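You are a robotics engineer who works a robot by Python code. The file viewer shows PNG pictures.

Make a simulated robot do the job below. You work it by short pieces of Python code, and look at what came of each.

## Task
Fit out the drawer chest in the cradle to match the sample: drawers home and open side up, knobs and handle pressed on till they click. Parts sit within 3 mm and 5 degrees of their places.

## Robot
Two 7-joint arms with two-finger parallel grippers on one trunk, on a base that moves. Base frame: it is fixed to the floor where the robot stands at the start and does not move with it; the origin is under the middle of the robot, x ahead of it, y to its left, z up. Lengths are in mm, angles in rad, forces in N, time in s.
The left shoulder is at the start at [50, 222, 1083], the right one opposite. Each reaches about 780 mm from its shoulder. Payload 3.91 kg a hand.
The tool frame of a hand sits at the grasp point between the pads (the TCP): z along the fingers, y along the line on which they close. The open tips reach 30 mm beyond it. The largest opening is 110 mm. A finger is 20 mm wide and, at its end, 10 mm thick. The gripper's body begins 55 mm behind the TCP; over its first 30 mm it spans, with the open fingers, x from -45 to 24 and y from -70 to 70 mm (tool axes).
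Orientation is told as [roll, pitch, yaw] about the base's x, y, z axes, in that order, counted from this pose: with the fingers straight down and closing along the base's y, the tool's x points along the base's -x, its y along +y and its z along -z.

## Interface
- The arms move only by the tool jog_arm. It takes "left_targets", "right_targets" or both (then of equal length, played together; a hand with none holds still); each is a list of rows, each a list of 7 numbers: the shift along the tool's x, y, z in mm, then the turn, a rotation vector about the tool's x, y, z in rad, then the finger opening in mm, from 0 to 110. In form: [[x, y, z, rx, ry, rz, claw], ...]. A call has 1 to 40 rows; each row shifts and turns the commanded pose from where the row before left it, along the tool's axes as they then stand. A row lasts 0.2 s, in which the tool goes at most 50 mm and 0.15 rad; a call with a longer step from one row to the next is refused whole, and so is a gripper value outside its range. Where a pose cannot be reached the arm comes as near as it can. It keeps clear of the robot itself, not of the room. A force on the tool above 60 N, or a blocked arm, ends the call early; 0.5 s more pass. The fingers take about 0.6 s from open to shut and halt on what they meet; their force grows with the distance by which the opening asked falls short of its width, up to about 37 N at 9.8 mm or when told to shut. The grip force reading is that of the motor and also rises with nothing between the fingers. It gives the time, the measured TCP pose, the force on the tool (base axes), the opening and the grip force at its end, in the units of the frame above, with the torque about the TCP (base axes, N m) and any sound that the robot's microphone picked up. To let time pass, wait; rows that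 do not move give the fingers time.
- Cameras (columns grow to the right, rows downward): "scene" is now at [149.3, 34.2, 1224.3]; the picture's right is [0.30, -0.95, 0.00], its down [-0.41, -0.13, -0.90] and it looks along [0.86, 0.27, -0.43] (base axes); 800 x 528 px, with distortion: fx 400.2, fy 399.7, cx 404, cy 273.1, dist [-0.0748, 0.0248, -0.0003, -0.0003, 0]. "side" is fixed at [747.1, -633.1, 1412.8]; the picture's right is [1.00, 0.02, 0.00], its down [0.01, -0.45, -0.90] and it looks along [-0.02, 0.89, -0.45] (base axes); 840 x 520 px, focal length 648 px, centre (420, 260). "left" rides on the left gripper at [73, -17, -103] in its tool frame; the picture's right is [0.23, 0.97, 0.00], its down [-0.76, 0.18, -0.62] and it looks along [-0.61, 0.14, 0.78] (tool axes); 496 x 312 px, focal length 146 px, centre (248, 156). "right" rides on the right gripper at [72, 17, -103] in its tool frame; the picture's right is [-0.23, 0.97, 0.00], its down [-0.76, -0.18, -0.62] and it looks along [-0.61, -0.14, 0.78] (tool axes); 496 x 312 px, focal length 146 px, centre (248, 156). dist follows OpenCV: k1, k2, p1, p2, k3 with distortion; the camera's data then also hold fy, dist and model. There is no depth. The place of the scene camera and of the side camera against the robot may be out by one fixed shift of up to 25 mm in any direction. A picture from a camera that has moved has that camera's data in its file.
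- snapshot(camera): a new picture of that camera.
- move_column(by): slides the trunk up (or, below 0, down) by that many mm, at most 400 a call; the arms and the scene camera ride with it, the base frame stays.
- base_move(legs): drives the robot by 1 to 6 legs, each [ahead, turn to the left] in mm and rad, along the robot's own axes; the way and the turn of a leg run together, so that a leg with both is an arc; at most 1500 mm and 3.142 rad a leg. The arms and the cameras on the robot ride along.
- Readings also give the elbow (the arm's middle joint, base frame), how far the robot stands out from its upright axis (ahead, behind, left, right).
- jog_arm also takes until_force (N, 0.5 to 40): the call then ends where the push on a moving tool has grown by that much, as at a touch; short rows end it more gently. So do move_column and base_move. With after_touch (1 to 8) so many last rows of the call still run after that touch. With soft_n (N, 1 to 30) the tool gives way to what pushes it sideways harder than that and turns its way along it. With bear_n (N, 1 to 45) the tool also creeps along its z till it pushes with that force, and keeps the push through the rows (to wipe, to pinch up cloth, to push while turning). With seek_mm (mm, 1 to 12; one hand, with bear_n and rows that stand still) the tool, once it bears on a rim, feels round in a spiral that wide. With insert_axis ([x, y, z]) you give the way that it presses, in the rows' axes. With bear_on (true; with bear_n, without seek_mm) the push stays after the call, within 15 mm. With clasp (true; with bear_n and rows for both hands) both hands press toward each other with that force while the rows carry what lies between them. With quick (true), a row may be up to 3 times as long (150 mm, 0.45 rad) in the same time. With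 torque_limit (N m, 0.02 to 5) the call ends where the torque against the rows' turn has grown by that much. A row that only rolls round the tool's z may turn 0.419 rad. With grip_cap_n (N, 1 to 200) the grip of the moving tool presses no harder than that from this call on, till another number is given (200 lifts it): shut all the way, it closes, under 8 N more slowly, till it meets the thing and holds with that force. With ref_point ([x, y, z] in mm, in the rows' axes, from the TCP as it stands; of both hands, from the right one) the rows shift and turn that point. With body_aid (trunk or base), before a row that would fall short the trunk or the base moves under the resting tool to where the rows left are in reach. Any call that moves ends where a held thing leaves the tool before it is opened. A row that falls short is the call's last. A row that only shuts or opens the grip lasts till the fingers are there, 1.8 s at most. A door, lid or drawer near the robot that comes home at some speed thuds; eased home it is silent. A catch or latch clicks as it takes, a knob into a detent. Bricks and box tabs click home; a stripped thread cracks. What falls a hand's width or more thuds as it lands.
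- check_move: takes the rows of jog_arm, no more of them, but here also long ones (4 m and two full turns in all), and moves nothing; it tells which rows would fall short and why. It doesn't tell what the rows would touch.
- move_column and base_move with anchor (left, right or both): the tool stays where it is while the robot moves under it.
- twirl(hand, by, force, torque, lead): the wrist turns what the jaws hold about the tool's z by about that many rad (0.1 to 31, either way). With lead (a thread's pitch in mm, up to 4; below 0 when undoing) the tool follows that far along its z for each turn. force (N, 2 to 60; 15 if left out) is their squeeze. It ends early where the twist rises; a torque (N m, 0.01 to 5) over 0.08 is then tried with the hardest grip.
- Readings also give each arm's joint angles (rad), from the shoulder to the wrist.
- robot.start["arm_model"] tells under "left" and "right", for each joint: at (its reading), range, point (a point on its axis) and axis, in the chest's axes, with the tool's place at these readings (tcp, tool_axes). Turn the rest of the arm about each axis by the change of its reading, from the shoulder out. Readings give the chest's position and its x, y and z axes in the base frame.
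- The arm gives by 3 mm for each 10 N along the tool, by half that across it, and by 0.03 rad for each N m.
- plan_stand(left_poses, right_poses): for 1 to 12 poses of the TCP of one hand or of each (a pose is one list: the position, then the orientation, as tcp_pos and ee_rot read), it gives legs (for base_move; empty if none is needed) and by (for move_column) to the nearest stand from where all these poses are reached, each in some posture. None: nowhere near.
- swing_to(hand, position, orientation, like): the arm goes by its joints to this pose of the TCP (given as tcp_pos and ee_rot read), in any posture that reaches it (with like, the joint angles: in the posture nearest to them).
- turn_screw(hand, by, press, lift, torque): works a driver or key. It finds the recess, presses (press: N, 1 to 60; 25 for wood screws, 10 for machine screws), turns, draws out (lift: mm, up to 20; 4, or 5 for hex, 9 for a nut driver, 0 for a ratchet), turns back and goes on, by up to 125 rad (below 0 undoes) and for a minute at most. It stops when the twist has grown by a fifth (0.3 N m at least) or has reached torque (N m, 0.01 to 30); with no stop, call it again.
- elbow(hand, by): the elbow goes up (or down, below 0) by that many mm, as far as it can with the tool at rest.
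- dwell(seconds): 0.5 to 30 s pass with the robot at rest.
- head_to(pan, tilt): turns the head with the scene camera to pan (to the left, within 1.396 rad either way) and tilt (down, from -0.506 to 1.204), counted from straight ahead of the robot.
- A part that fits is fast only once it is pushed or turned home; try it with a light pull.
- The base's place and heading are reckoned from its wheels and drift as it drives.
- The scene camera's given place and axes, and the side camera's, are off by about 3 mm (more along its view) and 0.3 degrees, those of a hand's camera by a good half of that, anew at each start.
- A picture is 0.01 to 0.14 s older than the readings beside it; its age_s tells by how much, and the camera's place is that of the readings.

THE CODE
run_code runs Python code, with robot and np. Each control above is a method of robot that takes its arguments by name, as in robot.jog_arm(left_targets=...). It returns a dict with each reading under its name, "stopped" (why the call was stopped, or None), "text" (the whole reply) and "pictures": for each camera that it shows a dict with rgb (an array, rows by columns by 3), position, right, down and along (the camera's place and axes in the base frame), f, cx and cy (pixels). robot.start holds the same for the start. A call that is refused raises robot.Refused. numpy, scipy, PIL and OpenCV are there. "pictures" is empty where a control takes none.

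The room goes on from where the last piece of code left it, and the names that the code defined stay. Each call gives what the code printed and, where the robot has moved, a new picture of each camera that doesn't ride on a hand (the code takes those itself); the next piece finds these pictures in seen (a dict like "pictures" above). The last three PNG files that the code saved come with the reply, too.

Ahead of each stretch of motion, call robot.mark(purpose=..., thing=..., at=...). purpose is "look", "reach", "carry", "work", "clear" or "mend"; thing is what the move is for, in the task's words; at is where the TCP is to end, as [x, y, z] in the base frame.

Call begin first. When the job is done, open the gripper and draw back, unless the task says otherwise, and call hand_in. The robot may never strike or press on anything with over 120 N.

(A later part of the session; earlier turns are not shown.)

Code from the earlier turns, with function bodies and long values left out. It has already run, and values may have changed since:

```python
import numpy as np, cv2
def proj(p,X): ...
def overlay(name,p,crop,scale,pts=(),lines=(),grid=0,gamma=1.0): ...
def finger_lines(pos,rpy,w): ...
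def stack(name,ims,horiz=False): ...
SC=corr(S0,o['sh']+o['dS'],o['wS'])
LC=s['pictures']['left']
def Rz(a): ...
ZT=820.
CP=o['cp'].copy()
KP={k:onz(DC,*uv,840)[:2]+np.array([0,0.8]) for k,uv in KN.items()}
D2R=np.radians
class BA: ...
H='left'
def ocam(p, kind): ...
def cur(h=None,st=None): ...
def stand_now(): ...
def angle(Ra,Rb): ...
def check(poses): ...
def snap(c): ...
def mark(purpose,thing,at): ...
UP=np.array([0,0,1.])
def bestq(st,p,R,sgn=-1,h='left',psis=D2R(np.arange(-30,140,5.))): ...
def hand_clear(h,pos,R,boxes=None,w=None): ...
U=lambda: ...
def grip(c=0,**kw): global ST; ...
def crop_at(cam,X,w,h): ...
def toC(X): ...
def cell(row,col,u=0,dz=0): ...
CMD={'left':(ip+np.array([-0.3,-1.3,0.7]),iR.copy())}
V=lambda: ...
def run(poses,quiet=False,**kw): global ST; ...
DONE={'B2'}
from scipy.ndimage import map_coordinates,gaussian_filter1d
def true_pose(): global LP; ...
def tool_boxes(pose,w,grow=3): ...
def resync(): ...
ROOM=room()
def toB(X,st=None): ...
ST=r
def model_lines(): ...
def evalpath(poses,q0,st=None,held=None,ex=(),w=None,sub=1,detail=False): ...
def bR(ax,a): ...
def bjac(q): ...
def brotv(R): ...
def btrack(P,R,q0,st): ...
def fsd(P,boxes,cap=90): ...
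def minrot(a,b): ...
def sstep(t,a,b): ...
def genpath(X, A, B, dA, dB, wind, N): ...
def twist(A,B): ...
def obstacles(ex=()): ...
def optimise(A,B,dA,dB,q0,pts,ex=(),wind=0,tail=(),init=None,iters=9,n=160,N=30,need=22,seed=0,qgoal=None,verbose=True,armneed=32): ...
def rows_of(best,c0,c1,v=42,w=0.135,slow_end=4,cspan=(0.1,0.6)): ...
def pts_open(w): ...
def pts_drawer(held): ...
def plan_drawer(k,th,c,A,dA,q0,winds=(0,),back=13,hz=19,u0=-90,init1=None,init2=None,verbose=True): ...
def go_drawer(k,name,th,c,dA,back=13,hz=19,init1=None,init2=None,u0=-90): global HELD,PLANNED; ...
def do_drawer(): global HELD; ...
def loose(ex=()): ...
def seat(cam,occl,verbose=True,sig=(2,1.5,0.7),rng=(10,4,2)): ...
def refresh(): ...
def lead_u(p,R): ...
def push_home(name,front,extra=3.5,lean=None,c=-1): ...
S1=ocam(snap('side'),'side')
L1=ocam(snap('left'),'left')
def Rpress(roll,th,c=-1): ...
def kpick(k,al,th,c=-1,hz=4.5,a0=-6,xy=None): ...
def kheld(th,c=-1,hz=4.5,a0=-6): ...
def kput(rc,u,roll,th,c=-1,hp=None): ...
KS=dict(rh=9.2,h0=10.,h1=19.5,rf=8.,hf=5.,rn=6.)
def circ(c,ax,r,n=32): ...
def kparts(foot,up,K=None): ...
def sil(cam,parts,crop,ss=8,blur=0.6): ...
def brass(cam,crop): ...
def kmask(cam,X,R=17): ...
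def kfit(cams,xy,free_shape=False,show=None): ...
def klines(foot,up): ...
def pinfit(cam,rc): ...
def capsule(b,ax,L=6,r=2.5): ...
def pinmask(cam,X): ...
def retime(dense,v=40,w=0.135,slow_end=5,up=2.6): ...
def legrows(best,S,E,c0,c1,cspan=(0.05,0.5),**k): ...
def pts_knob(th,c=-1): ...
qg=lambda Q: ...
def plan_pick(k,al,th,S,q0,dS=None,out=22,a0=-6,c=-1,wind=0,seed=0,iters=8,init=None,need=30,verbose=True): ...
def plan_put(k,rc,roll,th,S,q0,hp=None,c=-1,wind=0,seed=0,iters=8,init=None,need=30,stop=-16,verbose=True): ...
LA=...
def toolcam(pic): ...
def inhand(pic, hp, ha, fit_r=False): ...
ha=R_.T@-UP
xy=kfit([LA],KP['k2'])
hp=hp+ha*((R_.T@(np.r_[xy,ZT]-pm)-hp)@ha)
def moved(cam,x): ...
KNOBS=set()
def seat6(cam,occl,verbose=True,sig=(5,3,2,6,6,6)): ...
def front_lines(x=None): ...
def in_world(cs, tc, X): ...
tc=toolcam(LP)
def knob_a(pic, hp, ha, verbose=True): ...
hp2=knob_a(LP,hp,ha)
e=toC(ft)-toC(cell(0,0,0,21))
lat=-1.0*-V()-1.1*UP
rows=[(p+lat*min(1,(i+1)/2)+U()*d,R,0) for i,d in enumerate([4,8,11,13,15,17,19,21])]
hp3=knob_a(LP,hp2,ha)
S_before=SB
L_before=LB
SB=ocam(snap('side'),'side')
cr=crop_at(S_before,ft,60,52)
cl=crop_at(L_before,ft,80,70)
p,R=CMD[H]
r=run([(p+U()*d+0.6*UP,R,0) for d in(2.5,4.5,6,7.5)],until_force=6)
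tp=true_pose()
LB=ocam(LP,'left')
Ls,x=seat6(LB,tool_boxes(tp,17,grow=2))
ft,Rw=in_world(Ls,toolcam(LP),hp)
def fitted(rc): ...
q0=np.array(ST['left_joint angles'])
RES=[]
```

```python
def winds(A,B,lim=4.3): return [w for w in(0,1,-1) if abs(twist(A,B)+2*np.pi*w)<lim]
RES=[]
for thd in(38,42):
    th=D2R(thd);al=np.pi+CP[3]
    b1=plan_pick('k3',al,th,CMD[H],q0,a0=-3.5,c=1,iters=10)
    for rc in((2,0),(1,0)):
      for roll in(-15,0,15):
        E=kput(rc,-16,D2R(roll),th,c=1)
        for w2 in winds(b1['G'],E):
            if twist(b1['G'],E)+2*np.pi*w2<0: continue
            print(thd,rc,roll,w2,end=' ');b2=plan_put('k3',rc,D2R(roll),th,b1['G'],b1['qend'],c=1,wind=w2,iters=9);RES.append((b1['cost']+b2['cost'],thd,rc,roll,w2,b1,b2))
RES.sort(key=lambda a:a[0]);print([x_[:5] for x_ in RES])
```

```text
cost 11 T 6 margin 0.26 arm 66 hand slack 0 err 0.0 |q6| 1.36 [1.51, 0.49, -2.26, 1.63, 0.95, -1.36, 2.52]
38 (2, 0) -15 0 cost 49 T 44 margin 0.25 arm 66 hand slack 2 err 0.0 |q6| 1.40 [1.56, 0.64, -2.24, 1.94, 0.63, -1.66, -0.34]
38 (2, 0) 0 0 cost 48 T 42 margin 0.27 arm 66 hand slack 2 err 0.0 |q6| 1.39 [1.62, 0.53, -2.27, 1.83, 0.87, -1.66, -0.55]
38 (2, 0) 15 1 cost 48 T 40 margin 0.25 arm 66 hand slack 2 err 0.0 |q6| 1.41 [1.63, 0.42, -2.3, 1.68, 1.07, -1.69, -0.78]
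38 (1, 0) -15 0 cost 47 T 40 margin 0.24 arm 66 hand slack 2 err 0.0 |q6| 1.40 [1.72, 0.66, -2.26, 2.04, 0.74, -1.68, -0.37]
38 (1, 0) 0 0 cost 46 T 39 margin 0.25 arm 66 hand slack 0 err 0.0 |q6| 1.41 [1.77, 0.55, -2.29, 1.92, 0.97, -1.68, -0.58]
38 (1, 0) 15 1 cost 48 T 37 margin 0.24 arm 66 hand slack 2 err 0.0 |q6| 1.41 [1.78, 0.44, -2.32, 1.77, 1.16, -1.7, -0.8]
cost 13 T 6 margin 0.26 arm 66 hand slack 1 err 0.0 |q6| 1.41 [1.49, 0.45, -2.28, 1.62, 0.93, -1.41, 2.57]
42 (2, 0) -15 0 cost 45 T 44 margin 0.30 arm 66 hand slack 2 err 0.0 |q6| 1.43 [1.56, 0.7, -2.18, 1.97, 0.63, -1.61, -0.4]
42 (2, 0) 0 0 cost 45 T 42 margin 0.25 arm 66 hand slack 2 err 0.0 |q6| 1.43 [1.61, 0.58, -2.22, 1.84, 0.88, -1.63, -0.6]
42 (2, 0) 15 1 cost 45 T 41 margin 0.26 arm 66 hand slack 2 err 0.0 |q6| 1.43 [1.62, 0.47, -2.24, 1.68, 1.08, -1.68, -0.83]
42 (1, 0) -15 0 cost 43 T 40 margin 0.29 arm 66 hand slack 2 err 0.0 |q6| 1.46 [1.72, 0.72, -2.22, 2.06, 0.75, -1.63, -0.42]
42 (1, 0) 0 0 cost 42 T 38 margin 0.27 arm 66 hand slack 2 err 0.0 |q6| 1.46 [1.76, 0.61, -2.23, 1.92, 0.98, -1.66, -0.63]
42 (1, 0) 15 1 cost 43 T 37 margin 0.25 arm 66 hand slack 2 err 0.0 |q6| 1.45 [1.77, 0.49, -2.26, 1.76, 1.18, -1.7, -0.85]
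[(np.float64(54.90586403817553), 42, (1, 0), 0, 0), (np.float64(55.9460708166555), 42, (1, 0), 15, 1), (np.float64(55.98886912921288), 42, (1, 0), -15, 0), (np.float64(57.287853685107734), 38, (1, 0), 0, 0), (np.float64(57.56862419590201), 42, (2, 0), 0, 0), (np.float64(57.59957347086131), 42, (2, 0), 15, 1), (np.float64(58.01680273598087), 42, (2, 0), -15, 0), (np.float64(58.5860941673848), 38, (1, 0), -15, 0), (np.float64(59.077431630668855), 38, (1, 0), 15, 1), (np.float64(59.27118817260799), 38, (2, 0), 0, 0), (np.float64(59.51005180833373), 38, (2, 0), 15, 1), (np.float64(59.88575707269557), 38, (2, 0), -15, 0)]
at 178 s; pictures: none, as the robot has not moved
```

```python
_,thd,rc,roll,w2,b1,b2=RES[0];th=D2R(thd);cc=1;k='k3'
def go_pick(b1,k,w=36,name='knob',minarm=25):
    global LA,TPA
    q0=np.array(ST['left_joint angles']);rows=legrows(b1,CMD[H],b1['G'],w,w)
    ev=evalpath(rows,q0,ex=[k],detail=True)
    if not(check(rows) and ev['arm']>minarm and ev['err']<1): print('NOT RUN');return False
    mark('clear','knob',CMD[H][0]);grip(w)
    mark('reach',name,b1['G'][0]);r=run(rows)
    TPA=true_pose();LA=ocam(LP,'left');print('   cam pose - cmd',TPA[0]-CMD[H][0]);return True
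if go_pick(b1,k,34):
    SA=ocam(snap('side'),'side');foot=np.r_[KP[k],ZT]
    stack('a.png',[overlay(None,LA,crop_at(LA,foot,110,80),8,lines=klines(foot,UP)+finger_lines(ST['left_tcp_pos'],ST['left_ee_rot'],34)),overlay(None,SA,crop_at(SA,foot+20*UP,110,80),8,lines=klines(foot,UP)+finger_lines(ST['left_tcp_pos'],ST['left_ee_rot'],34))],False)
```

```text
rows 9 err 0.0 margin 0.28 (j6) arm 74 hand 6 dq 0.09 q [1.49, 0.45, -2.28, 1.62, 0.93, -1.41, 2.57]
   arm  [111, 108, 108, 106, 105, 89, 79, 75, 74]
   hand [6, 15, 31, 36, 28, 13, 9, 9, 9]
check: every row is in reach
t 178.8 | tcp_pos [722.1, -0.6, 1021.8] | force [-0.3, -0.1, -0.7] | grip_width 34.1 | joint angles [1.892, 0.614, -2.238, 1.986, 1.056, -1.709, 2.477] | elbow [746.4, 186.0, 1289.4]
   >>  {'left_mean force': [-0.6, 0.12, -0.28]}
t 181.0 | tcp_pos [708.9, -21.9, 851.3] | force [-0.1, -0.3, -0.6] | grip_width 34.1 | joint angles [1.381, 0.527, -2.105, 1.621, 0.812, -1.511, 2.482] | elbow [732.6, 161.9, 1163.1]
   reading-cmd [ 0.6  1.  -1.1] 0.005
   cam pose - cmd [-0.04  0.67 -0.26]
at 181 s; pictures: scene, side, a.png
```

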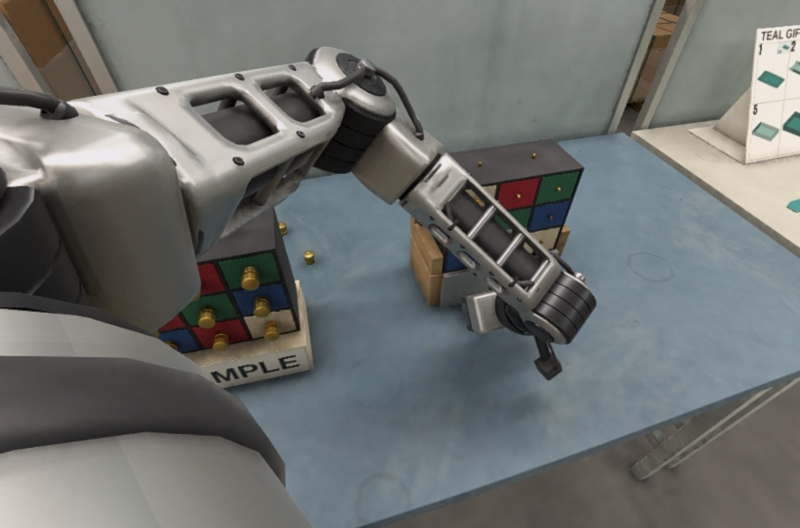

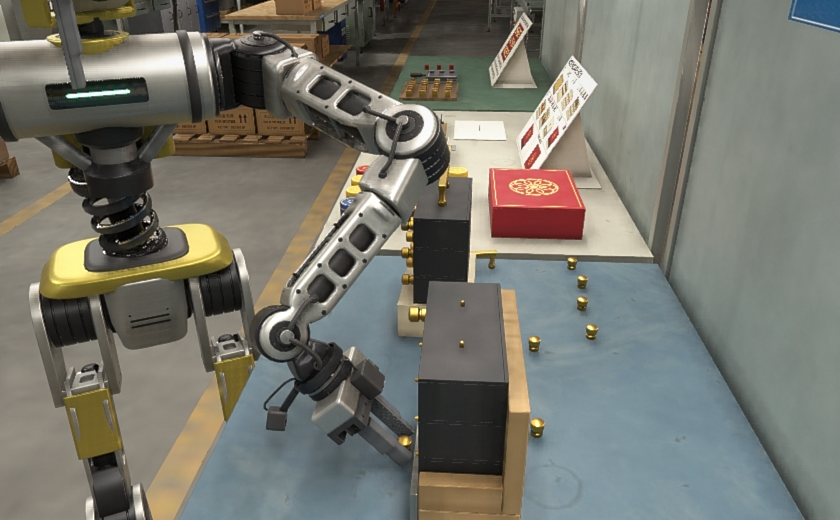

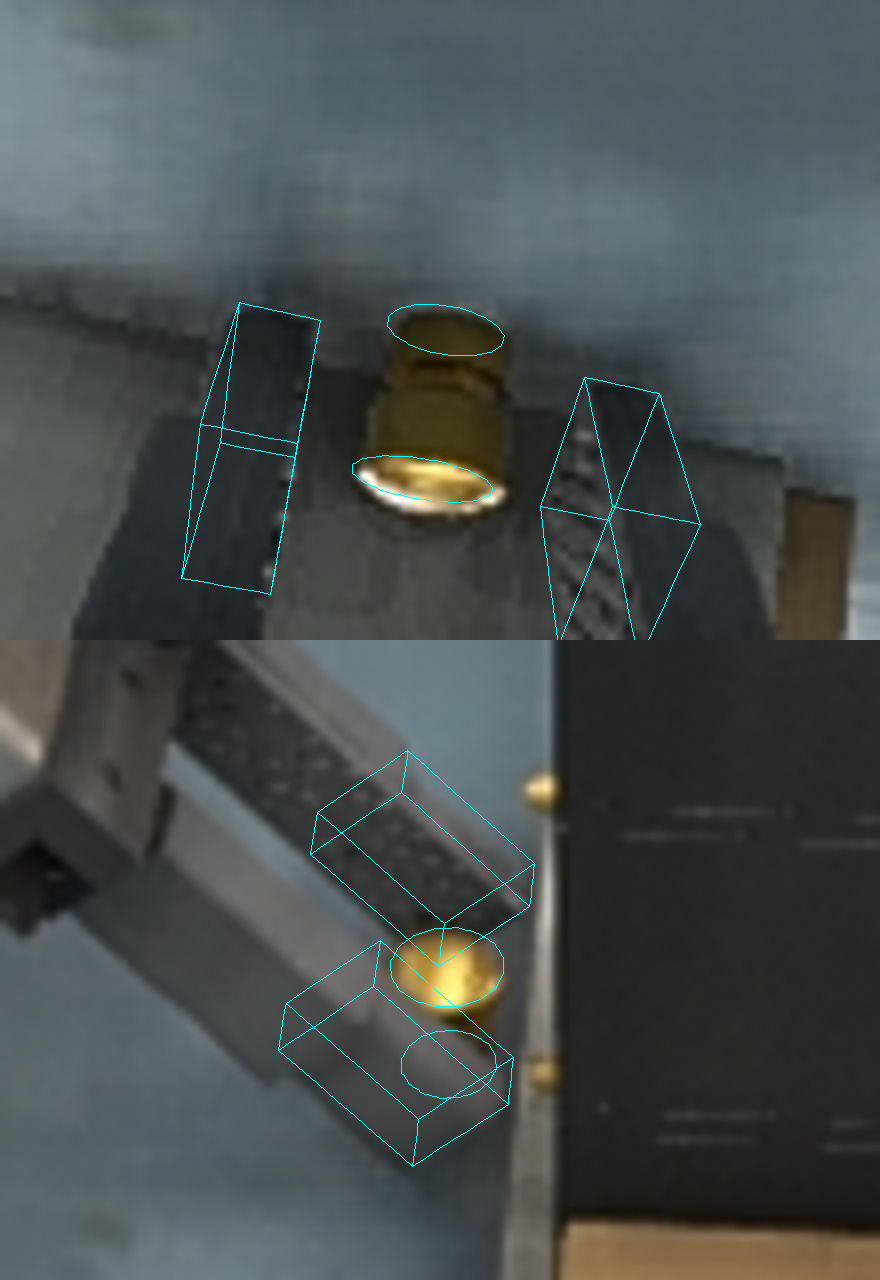

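```python
r=grip(0);assert 15<r['left_grip_width']<18
tp=true_pose();p_,R_=cur();pm=(tp[0]+p_)/2+(-1.0)*U()
hp=R_.T@(np.r_[KP[k],ZT]-pm);hp[1]=0;ha=R_.T@-UP;print(hp,ha,kheld(th,1,a0=-3.5));DONE.add(k);resync()
UB=2.5   # the fronts lie this much farther than the arm's reading has them
def go_put(k,rc,roll,th,cc,wind,init=None,stop=-16,iters=10,seed=0,minarm=25):
    global b2,LB,TPB
    q0=np.array(ST['left_joint angles']);b2=plan_put(k,rc,roll,th,CMD[H],q0,hp=hp,c=cc,wind=wind,init=init,iters=iters,seed=seed,stop=stop+UB)
    rows=legrows(b2,CMD[H],b2['G'],0,0);ev=evalpath(rows,q0,w=18,detail=True)
    if not(check(rows) and ev['arm']>minarm and ev['err']<1): print('NOT RUN');return False
    mark('carry','knob',b2['G'][0]);run(rows);TPB=true_pose();LB=ocam(LP,'left');return True
if go_put(k,rc,0,th,1,w2,init=(b2['x'][2:5],b2['x'][5:8])):
    Ls,x=seat6(LB,tool_boxes(TPB,17,grow=2));ft,Rw=in_world(Ls,toolcam(LP),hp);print('foot from pin',toC(ft)-toC(cell(*rc,0,21)),'by reading',toC(cur()[0]+cur()[1]@hp)-toC(cell(*rc,0,21)))
    SB=ocam(snap('side'),'side')
    overlay('a.png',Ls,crop_at(Ls,ft,180,120),8,lines=klines(ft,-Rw@ha)+front_lines(x));overlay('b.png',SB,crop_at(SB,ft,70,70),12,lines=klines(ft,-Rw@ha)+[(cell(r_,c,0,21),cell(r_,c,-6,21)) for r_ in range(3) for c in range(3)])
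```

```text
t 181.6 | tcp_pos [708.0, -23.1, 852.8] | force [0.4, -0.4, -0.4] | grip_width 16.4 | joint angles [1.382, 0.527, -2.105, 1.623, 0.812, -1.513, 2.482] | elbow [732.6, 161.9, 1163.1]
   >>  {'left_mean force': [-0.21, 0.39, 0.16]}
[ 9.56  0.   37.06] [ 0.67 -0.    0.74] (array([10.09,  0.  , 35.97]), array([0.67, 0.  , 0.74]))
cost 40 T 36 margin 0.27 arm 66 hand slack 2 err 0.0 |q6| 1.54 [1.77, 0.61, -2.23, 1.93, 0.99, -1.66, -0.64]
rows 30 err 0.0 margin 0.27 (j6) arm 73 hand 9 dq 0.14 q [1.76, 0.57, -2.21, 1.95, 1.01, -1.7, -0.59]
   arm  [73, 78, 90, 101, 106, 105, 105, 105, 106, 107, 109, 110, 112, 115, 117, 118, 120, 122, 123, 123, 123, 123, 121, 119, 116, 113, 110, 108, 110, 111]
   hand [9, 19, 38, 54, 66, 70, 71, 72, 72, 71, 71, 70, 65, 62, 58, 52, 45, 39, 35, 31, 29, 29, 30, 31, 33, 34, 34, 32, 18, 10]
check: every row is in reach
t 188.0 | tcp_pos [704.1, -1.7, 979.4] | force [-0.6, 0.5, -0.2] | grip_width 16.7 | joint angles [1.754, 0.579, -2.208, 1.95, 1.004, -1.696, -0.602] | elbow [746.4, 175.5, 1257.8]
   reading-cmd [-0.7 -0.1  0.2] 0.003
seated by [-2.92  0.91 -0.83 -0.63  2.49 -1.86] drawer dv [ 0.1 -0.1  0.1 -0.  -0.5 -0.8  0.6  0.3  0.1] grow 0.32 n 228 rms 0.14
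foot from pin [-15.94  -0.83   0.84] by reading [-14.22  -0.13   0.26]
at 188 s; pictures: scene, side, a.png, b.png
```

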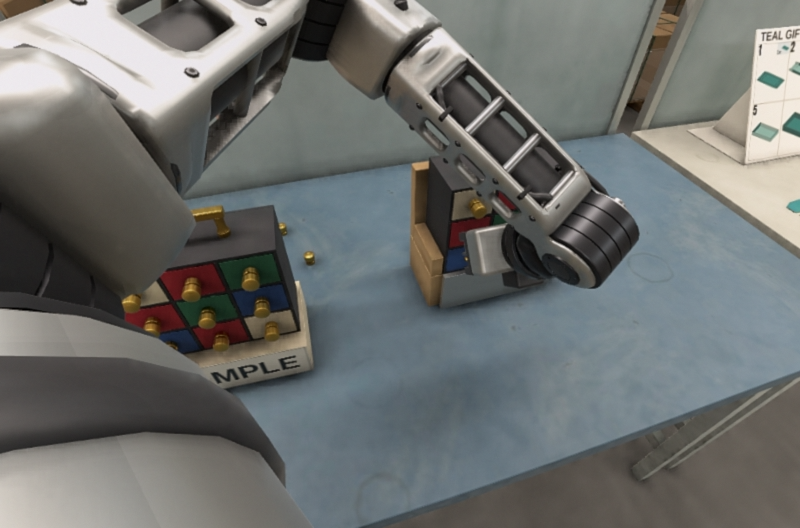

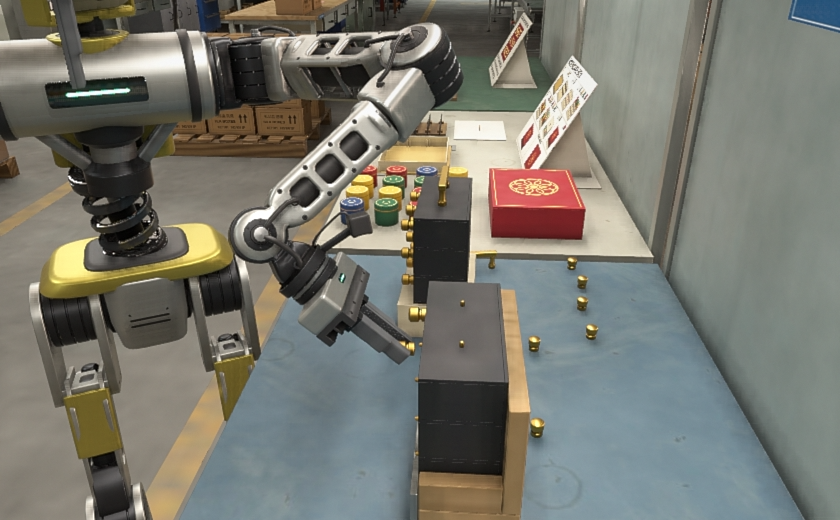

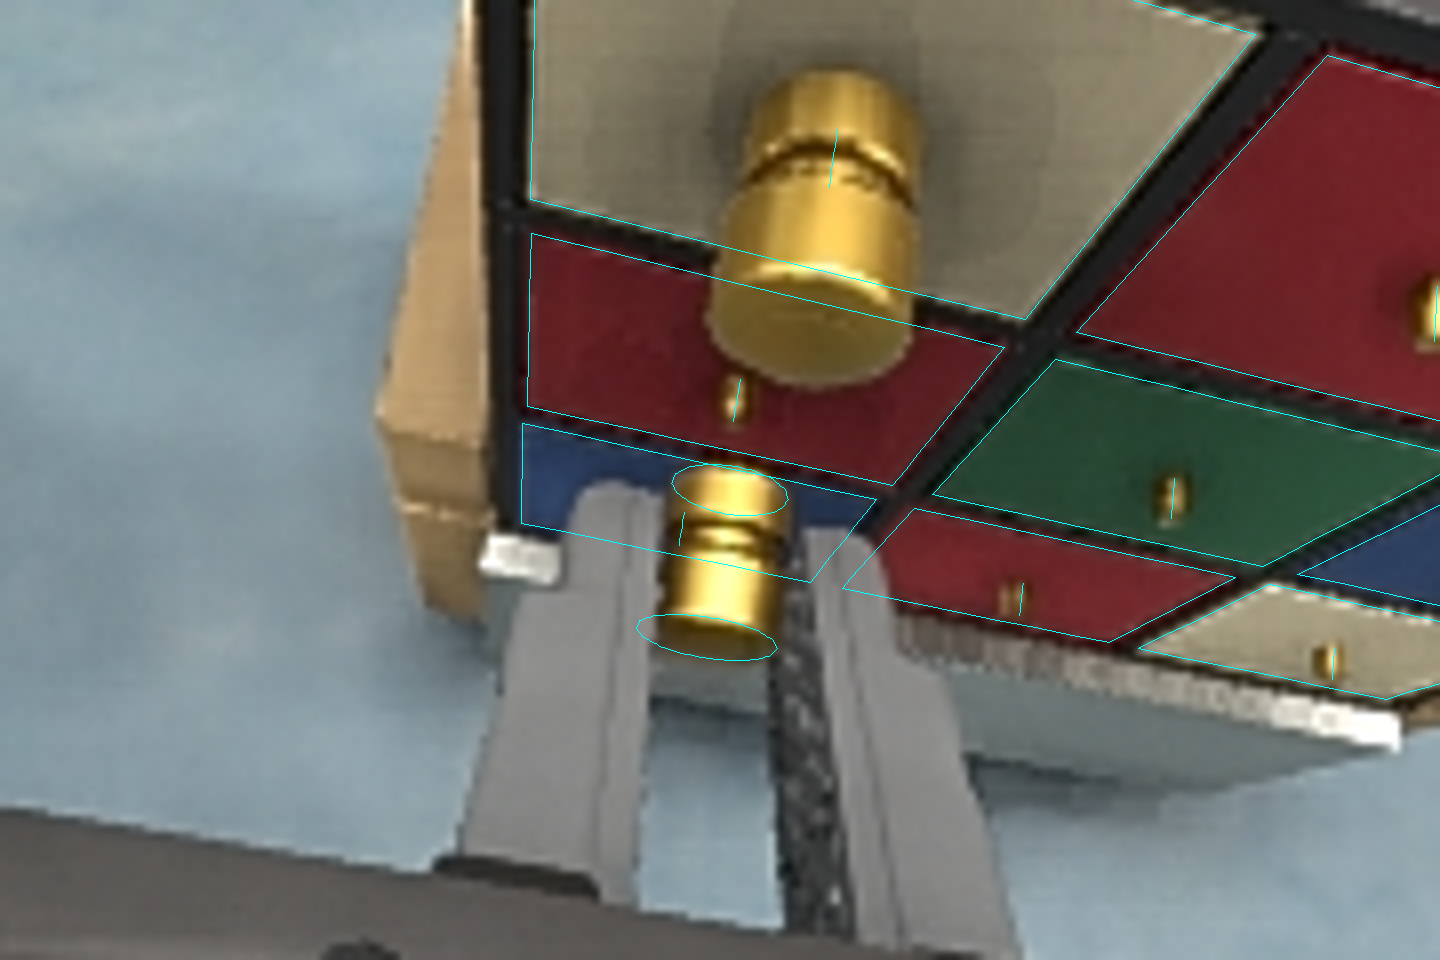

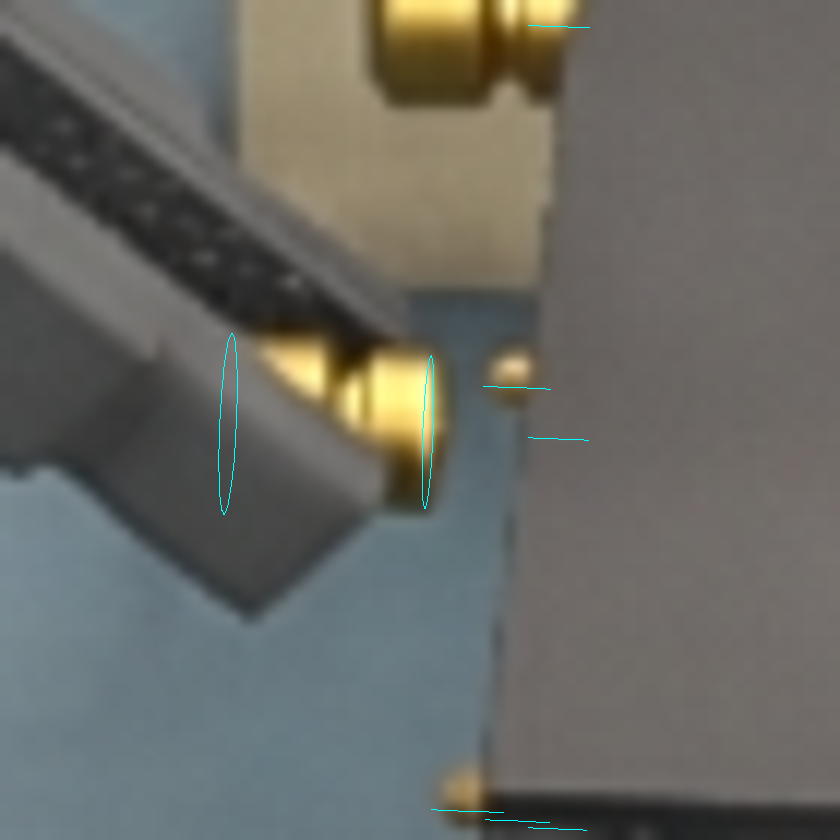

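```python
def press(rc,e,F=7,over=5.5):
    global LB,SB,Ls,ft,Rw,x
    p,R=CMD[H];lat=-e[1]*V()-e[2]*UP;D=-e[0]
    ds=[0.3*(D-6),0.7*(D-6),D-6.5]+list(np.arange(D-4.3,D+over+0.1,2.2))
    rows=[(p+lat*min(1,(i+1)/2)+U()*d,R,0) for i,d in enumerate(ds)]
    mark('work','knob',p+lat+U()*D);r=run(rows,until_force=F);print('went',Rz(CP[3]).T@(CMD[H][0]-p),'of',round(D,1),'heard:',r.get('heard'))
    tp=true_pose();LB=ocam(LP,'left');Ls,x=seat6(LB,tool_boxes(tp,17,grow=2),verbose=False);ft,Rw=in_world(Ls,toolcam(LP),hp);print('foot from pin',toC(ft)-toC(cell(*rc,0,21)))
    SB=ocam(snap('side'),'side');return r
def pull_check(rc):
    global LC,SC
    p,R=CMD[H];f=np.array(ST['left_force']);mark('work','knob',p-4*U())
    run([(p-U()*d,R,0) for d in(2,4)],until_force=6)
    LC=ocam(snap('left'),'left');SC=ocam(snap('side'),'side');X=cell(*rc,-5,21)
    cl=crop_at(LB,X,80,70);cr=crop_at(SB,X,60,52)
    a=overlay(None,LB,cl,6);b=overlay(None,LC,cl,6);stack('a.png',[a,b,overlay(None,SC,cr,8)],True)
def push_back(rc,F=6):
    p,R=CMD[H];mark('work','knob',p+4*U())
    r=run([(p+U()*d,R,0) for d in(2.5,4.5,6.3,8)],until_force=F);print('pushed back',(CMD[H][0]-p)@U());return r
r=press(rc,(-15.9,-1.2,0.6))
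if r.get('heard') and 'snap' in str(r['heard']): pull_check(rc)
else: stack('a.png',[overlay(None,LB,crop_at(LB,ft,80,70),8),overlay(None,SB,crop_at(SB,ft,60,52),11)],True)
```

```text
t 190.4 | tcp_pos [721.7, -1.5, 979.7] | force [-1.2, 0.2, -0.5] | grip_width 16.7 | joint angles [1.763, 0.616, -2.22, 1.937, 0.981, -1.669, -0.639] | elbow [752.8, 183.3, 1261.1]
   >> stopped in row 8 (left hand): the force on the tool changed by as much as was asked; the commanded pose now lies on the row's line, as far along as the tool got {'heard': 'snap'}
   reading-cmd [-0.  -0.1  1.1] 0.005
went [16.82  1.2  -0.6 ] of 15.9 heard: snap
foot from pin [-0.56  0.54  0.51]
t 191.1 | tcp_pos [717.6, -0.0, 979.5] | force [-1.0, 0.1, -0.7] | grip_width 16.7 | joint angles [1.759, 0.609, -2.217, 1.943, 0.984, -1.677, -0.63] | elbow [754.0, 177.3, 1258.5]
   reading-cmd [-0.1  1.2  0.9] 0.005
at 191 s; pictures: scene, side, a.png
```

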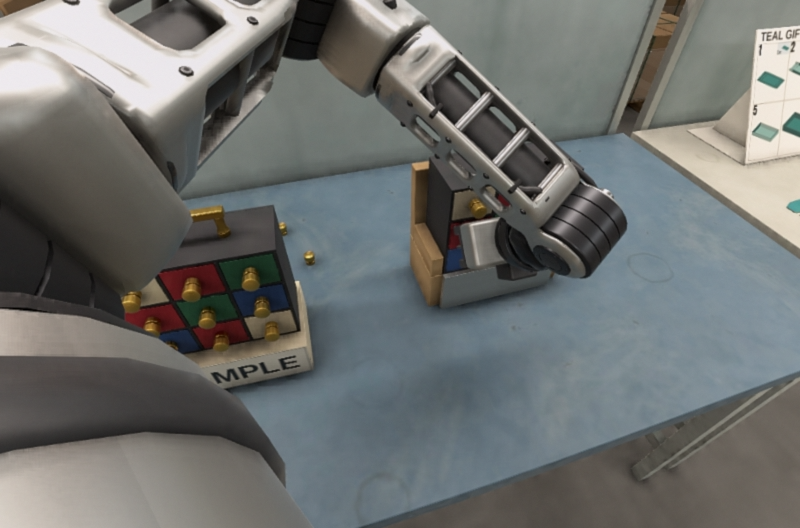

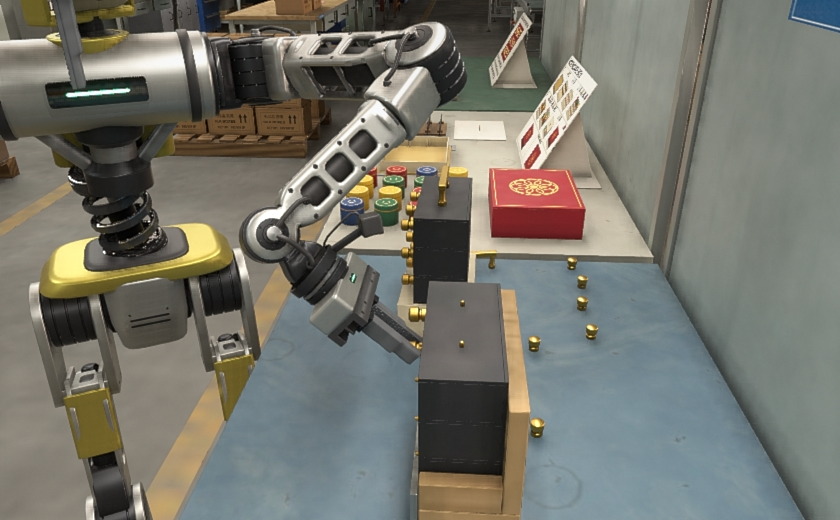

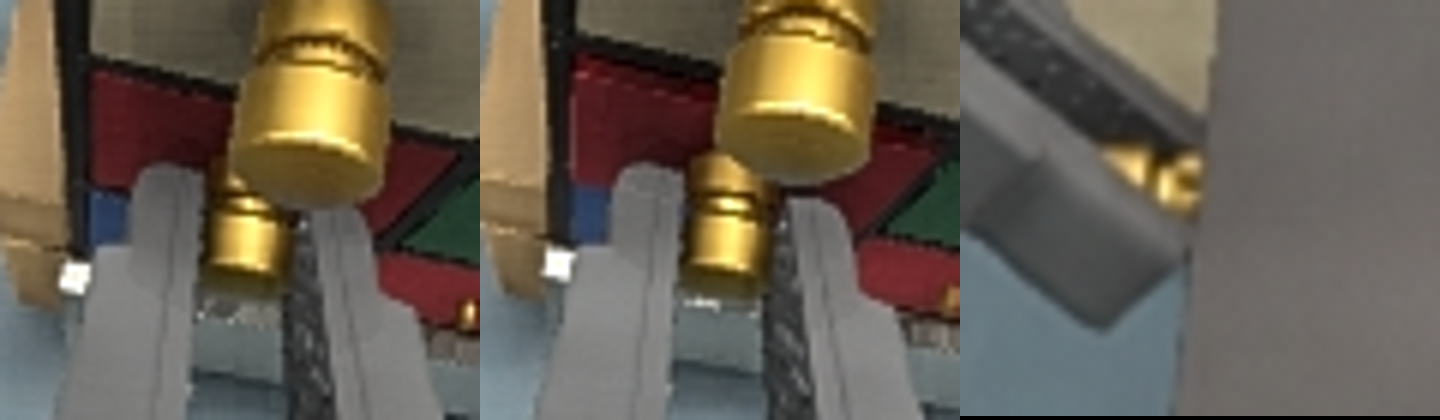

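```python
r=push_back(rc);fitted(rc)
for k in('k4','k5','k6','k7','k8'):
    a=kfit([S1],KP[k]);print(k,KP[k],'side',a,end=' ')
    try: print('L1',kfit([L1],a),'both',kfit([S1,L_before,L1],a) if k!='k4' else kfit([S1,L1],a))
    except Exception as e: print(e)
def options(k,S,cs=(-1,1),ths=(30,36,42),step=10,minh=8):
    st=stand_now();O=[];bx=loose([k])+[b for n,b in ROOM.items() if n!='table']
    for c in cs:
      for thd in ths:
        for al in range(-180,180,step):
            p,R=kpick(k,D2R(al),D2R(thd),c);hc=hand_clear(H,p,R,bx,w=36)
            if hc<minh: continue
            b=bestq(st,p,R)
            if b is not None and b[0]>0.45:
                a1=angle(S[1],R);a2=angle(R,Rpress(0,D2R(thd),c));O.append(dict(k=k,c=c,th=thd,al=al,sc=b[0],q=b[1],hc=hc,a1=a1,a2=a2))
    return O
for k in('k7','k8'):
    O=options(k,CMD[H],step=20);O.sort(key=lambda o:max(o['a1'],1.6)+o['a2']-min(o['sc'],0.9))
    for o in O[:9]: print(k,o['c'],o['th'],o['al'],'sc %.2f hc %d a1 %.2f a2 %.2f'%(o['sc'],o['hc'],o['a1'],o['a2']),o['q'])
```

```text
t 192.6 | tcp_pos [720.3, -1.0, 978.8] | force [-1.7, -0.8, -0.3] | grip_width 16.7 | joint angles [1.759, 0.618, -2.218, 1.939, 0.979, -1.672, -0.639] | elbow [754.5, 179.5, 1258.9]
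   >> stopped in row 4 (left hand): the force on the tool changed by as much as was asked; the commanded pose now lies on the row's line, as far along as the tool got {}
   reading-cmd [0.  0.3 0.2] 0.005
pushed back 2.5724052823774524
k4 [1037.38  483.36] side [1039.36  490.38] L1 [1044.99  495.1 ] both [1039.73  490.46]
k5 [1041.42  407.85] side [1041.79  409.03] L1 [1044.67  412.35] both [1042.36  409.13]
k6 [1023.96  329.57] side [1024.49  330.25] L1 [1026.42  333.  ] both [1024.75  330.31]
k7 [1019.46  239.14] side [1019.99  240.06] L1 [1023.18  243.1 ] both [1020.19  240.09]
k8 [922.5 205.8] side [922.02 205.43] L1 [923.86 207.46] both [922.55 205.36]
k7 -1 30 100 sc 0.88 hc 44 a1 1.37 a2 2.23 [ 0.06  1.43 -0.66  0.96  2.41 -0.74  1.87]
k7 -1 30 -120 sc 0.97 hc 51 a1 1.15 a2 2.38 [ 1.27  1.11 -1.95  0.92  1.37 -1.23 -0.98]
k7 -1 36 -120 sc 0.92 hc 45 a1 1.13 a2 2.38 [ 1.32  1.05 -2.08  0.89  1.37 -1.25 -0.91]
k7 -1 30 120 sc 0.97 hc 48 a1 1.03 a2 2.46 [ 0.07  1.54 -0.83  1.2   2.35 -0.41  2.37]
k7 -1 30 80 sc 0.54 hc 44 a1 1.71 a2 2.03 [ 0.63  1.3  -1.21  0.6   2.53 -1.08  1.42]
k7 -1 42 -120 sc 0.77 hc 38 a1 1.11 a2 2.38 [ 1.33  0.97 -2.19  0.85  1.37 -1.28 -0.85]
k7 -1 30 -100 sc 0.55 hc 53 a1 1.48 a2 2.16 [ 1.28  0.91 -2.2   0.51  1.8  -1.3  -0.94]
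k7 -1 36 100 sc 0.61 hc 36 a1 1.35 a2 2.23 [-0.15  1.4  -0.44  0.95  2.57 -0.73  1.71]
k7 -1 30 -140 sc 0.93 hc 47 a1 0.82 a2 2.61 [ 1.31  1.25 -1.98  1.16  1.19 -1.1  -1.11]
k8 1 30 20 sc 0.81 hc 53 a1 1.41 a2 1.61 [ 1.1   1.2  -1.8   0.69  2.42 -1.39 -2.4 ]
k8 1 30 40 sc 0.85 hc 50 a1 1.53 a2 1.71 [ 0.86  1.35 -1.48  0.92  2.39 -1.2  -2.07]
k8 1 30 0 sc 0.50 hc 56 a1 1.36 a2 1.57 [ 1.23  1.02 -2.2   0.49  2.58 -1.51 -2.76]
k8 1 30 60 sc 0.85 hc 51 a1 1.70 a2 1.85 [ 0.33  1.46 -0.96  1.14  2.39 -0.95 -1.74]
k8 1 36 40 sc 0.59 hc 36 a1 1.62 a2 1.71 [ 0.9   1.28 -1.59  0.75  2.58 -1.3  -2.2 ]
k8 -1 30 -80 sc 1.04 hc 60 a1 1.83 a2 1.96 [ 1.35  1.02 -2.06  0.95  1.71 -1.46 -0.32]
k8 -1 36 -80 sc 0.89 hc 55 a1 1.81 a2 1.96 [ 1.34  0.91 -2.14  0.8   1.77 -1.53 -0.38]
k8 1 36 60 sc 0.68 hc 38 a1 1.77 a2 1.85 [ 0.22  1.42 -0.84  1.05  2.52 -1.02 -1.87]
k8 -1 30 80 sc 0.72 hc 49 a1 1.71 a2 2.03 [-0.8   1.52  0.1   1.34  2.41 -0.66  1.73]
at 193 s; pictures: scene, side
```

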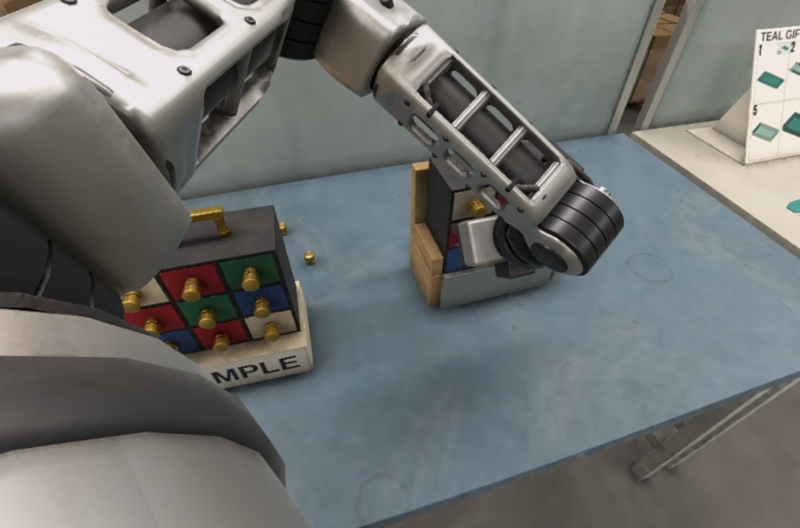

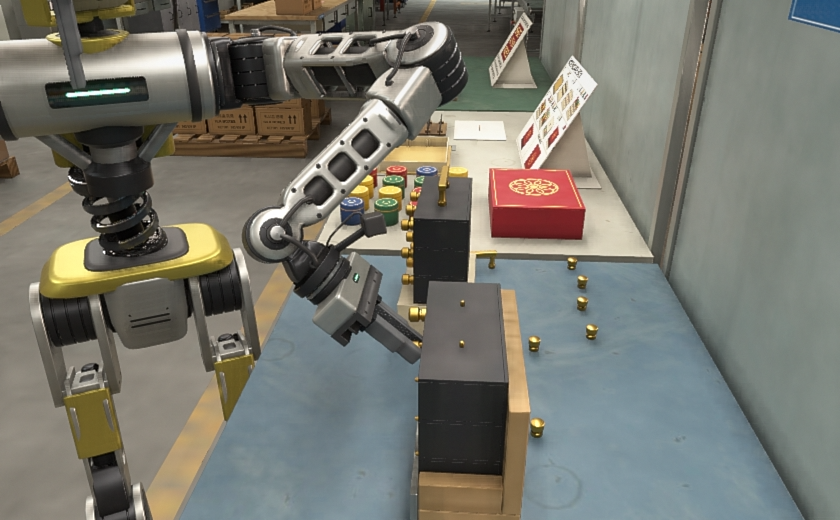

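```python
LD=ocam(snap('left'),'left');cl=crop_at(LB,cell(*rc,-5,21),90,70);stack('a.png',[overlay(None,LB,cl,8),overlay(None,LD,cl,8)],True)
KP['k5']=np.array([1042.,408.6]);KP['k6']=np.array([1024.6,330.2]);KP['k7']=np.array([1020.2,240.]);KP['k4']=np.array([1038.3,486.])
def search(k,rc,cands,rolls=(0,),iters=8,a0=-5.5,seed=0):
    q0=np.array(ST['left_joint angles']);RES=[]
    for cc,thd,ald in cands:
        th=D2R(thd);al=D2R(ald);G=kpick(k,al,th,cc,a0=a0);best=None
        for w1 in winds(CMD[H],G,3.6):
            print(k,cc,thd,ald,'w',w1,end=' ');b=plan_pick(k,al,th,CMD[H],q0,a0=a0,c=cc,wind=w1,iters=iters,seed=seed)
            if best is None or b['cost']<best['cost']: best=b
        if best['cost']>110: continue
        for roll in rolls:
            E=kput(rc,-14,D2R(roll),th,c=cc)
            for w2 in winds(G,E,3.9):
                print('     roll',roll,'w',w2,end=' ');b=plan_put(k,rc,D2R(roll),th,G,best['qend'],c=cc,wind=w2,iters=iters,seed=seed,stop=-14);RES.append((best['cost']+b['cost'],cc,thd,ald,roll,w2,best,b))
    RES.sort(key=lambda a:a[0]);print([(round(x_[0]),)+x_[1:6] for x_ in RES[:5]]);return RES
RES=search('k7',(2,0),[(-1,36,-120),(-1,40,-120),(-1,36,-110)],rolls=(0,12),iters=10)
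```

```text
k7 -1 36 -120 w 0 cost 23 T 22 margin 0.25 arm 48 hand slack 1 err 0.0 |q6| 1.23 [1.35, 1.03, -2.17, 0.89, 1.41, -1.23, -0.91]
     roll 0 w 0 cost 40 T 32 margin 0.24 arm 63 hand slack 2 err 0.0 |q6| 1.30 [1.6, 0.52, -2.27, 1.82, 0.85, -1.69, 2.6]
     roll 12 w 0 cost 43 T 33 margin 0.24 arm 63 hand slack 2 err 0.0 |q6| 1.30 [1.62, 0.43, -2.31, 1.71, 1.01, -1.69, 2.43]
k7 -1 40 -120 w 0 cost 23 T 21 margin 0.29 arm 33 hand slack 1 err 0.0 |q6| 1.26 [1.35, 0.99, -2.21, 0.86, 1.4, -1.26, -0.87]
     roll 0 w 0 cost 35 T 31 margin 0.26 arm 59 hand slack 2 err 0.0 |q6| 1.32 [1.58, 0.58, -2.2, 1.83, 0.85, -1.67, 2.54]
     roll 12 w 0 cost 36 T 31 margin 0.25 arm 66 hand slack 2 err 0.0 |q6| 1.35 [1.61, 0.48, -2.25, 1.71, 1.02, -1.68, 2.37]
k7 -1 36 -110 w 0 cost 22 T 22 margin 0.27 arm 40 hand slack 2 err 0.0 |q6| 1.29 [1.3, 0.94, -2.15, 0.68, 1.56, -1.29, -0.91]
     roll 0 w 0 cost 39 T 31 margin 0.25 arm 60 hand slack 2 err 0.0 |q6| 1.35 [1.61, 0.51, -2.29, 1.82, 0.86, -1.67, 2.62]
     roll 12 w 0 cost 41 T 31 margin 0.25 arm 60 hand slack 2 err 0.0 |q6| 1.35 [1.62, 0.43, -2.31, 1.71, 1.02, -1.69, 2.43]
[(58, -1, 40, -120, 0, 0), (60, -1, 40, -120, 12, 0), (61, -1, 36, -110, 0, 0), (62, -1, 36, -110, 12, 0), (63, -1, 36, -120, 0, 0)]
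at 193 s; pictures: a.png
```

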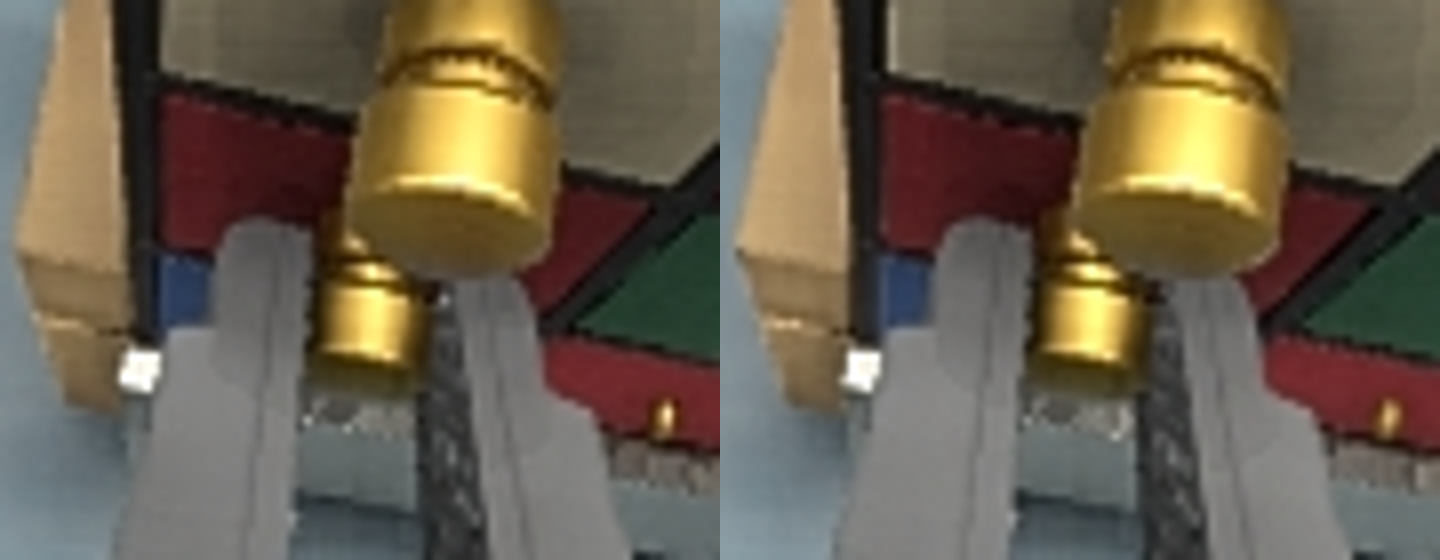

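```python
sel=[x_ for x_ in RES if x_[1:5]==(-1,36,-120,0)][0];_,cc,thd,ald,roll,w2,b1,b2=sel;th=D2R(thd);k='k7';rc=(2,0)
def look_pick(k,w=36):
    global xy
    xy=kfit([LA],KP[k]);foot=np.r_[xy,ZT];print('knob seen at',xy,'was',KP[k],'in tool',TPA[1].T@(foot-TPA[0]),'nominal',kheld(th,cc,a0=-5.5)[0])
    overlay('a.png',LA,(0,0,496,250),2.9,lines=klines(foot,UP)+finger_lines(ST['left_tcp_pos'],ST['left_ee_rot'],w),pts=[np.r_[KP[j],ZT+20] for j in KP if j not in DONE and j!=k])
if go_pick(b1,k,36): look_pick(k)
```

```text
rows 19 err 0.0 margin 0.25 (j6) arm 48 hand 8 dq 0.19 q [1.36, 1.03, -2.17, 0.89, 1.42, -1.23, -0.9]
   arm  [112, 109, 113, 119, 127, 137, 132, 121, 108, 101, 96, 92, 89, 86, 85, 73, 61, 53, 48]
   hand [8, 26, 42, 51, 57, 59, 42, 30, 40, 41, 36, 44, 61, 78, 74, 73, 59, 53, 45]
check: every row is in reach
t 193.1 | tcp_pos [721.6, -1.7, 979.2] | force [0.1, -0.6, 0.6] | grip_width 35.3 | joint angles [1.761, 0.62, -2.218, 1.937, 0.977, -1.67, -0.642] | elbow [754.5, 179.5, 1258.9]
   >>  {'left_mean force': [-0.23, 0.31, 0.08]}
t 197.3 | tcp_pos [1016.2, 228.8, 854.7] | force [-0.3, -0.9, 0.1] | grip_width 35.3 | joint angles [1.321, 1.042, -2.1, 0.885, 1.372, -1.248, -0.904] | elbow [796.6, 301.2, 1173.0]
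   reading-cmd [ 2.1 -0.7  1.2] 0.005
   cam pose - cmd [ 0.98 -1.62  1.5 ]
knob seen at [1019.71  240.39] was [1020.2  240. ] in tool [-10.74  -2.42  36.93] nominal [-10.55   0.    35.16]
at 197 s; pictures: scene, side, a.png
```

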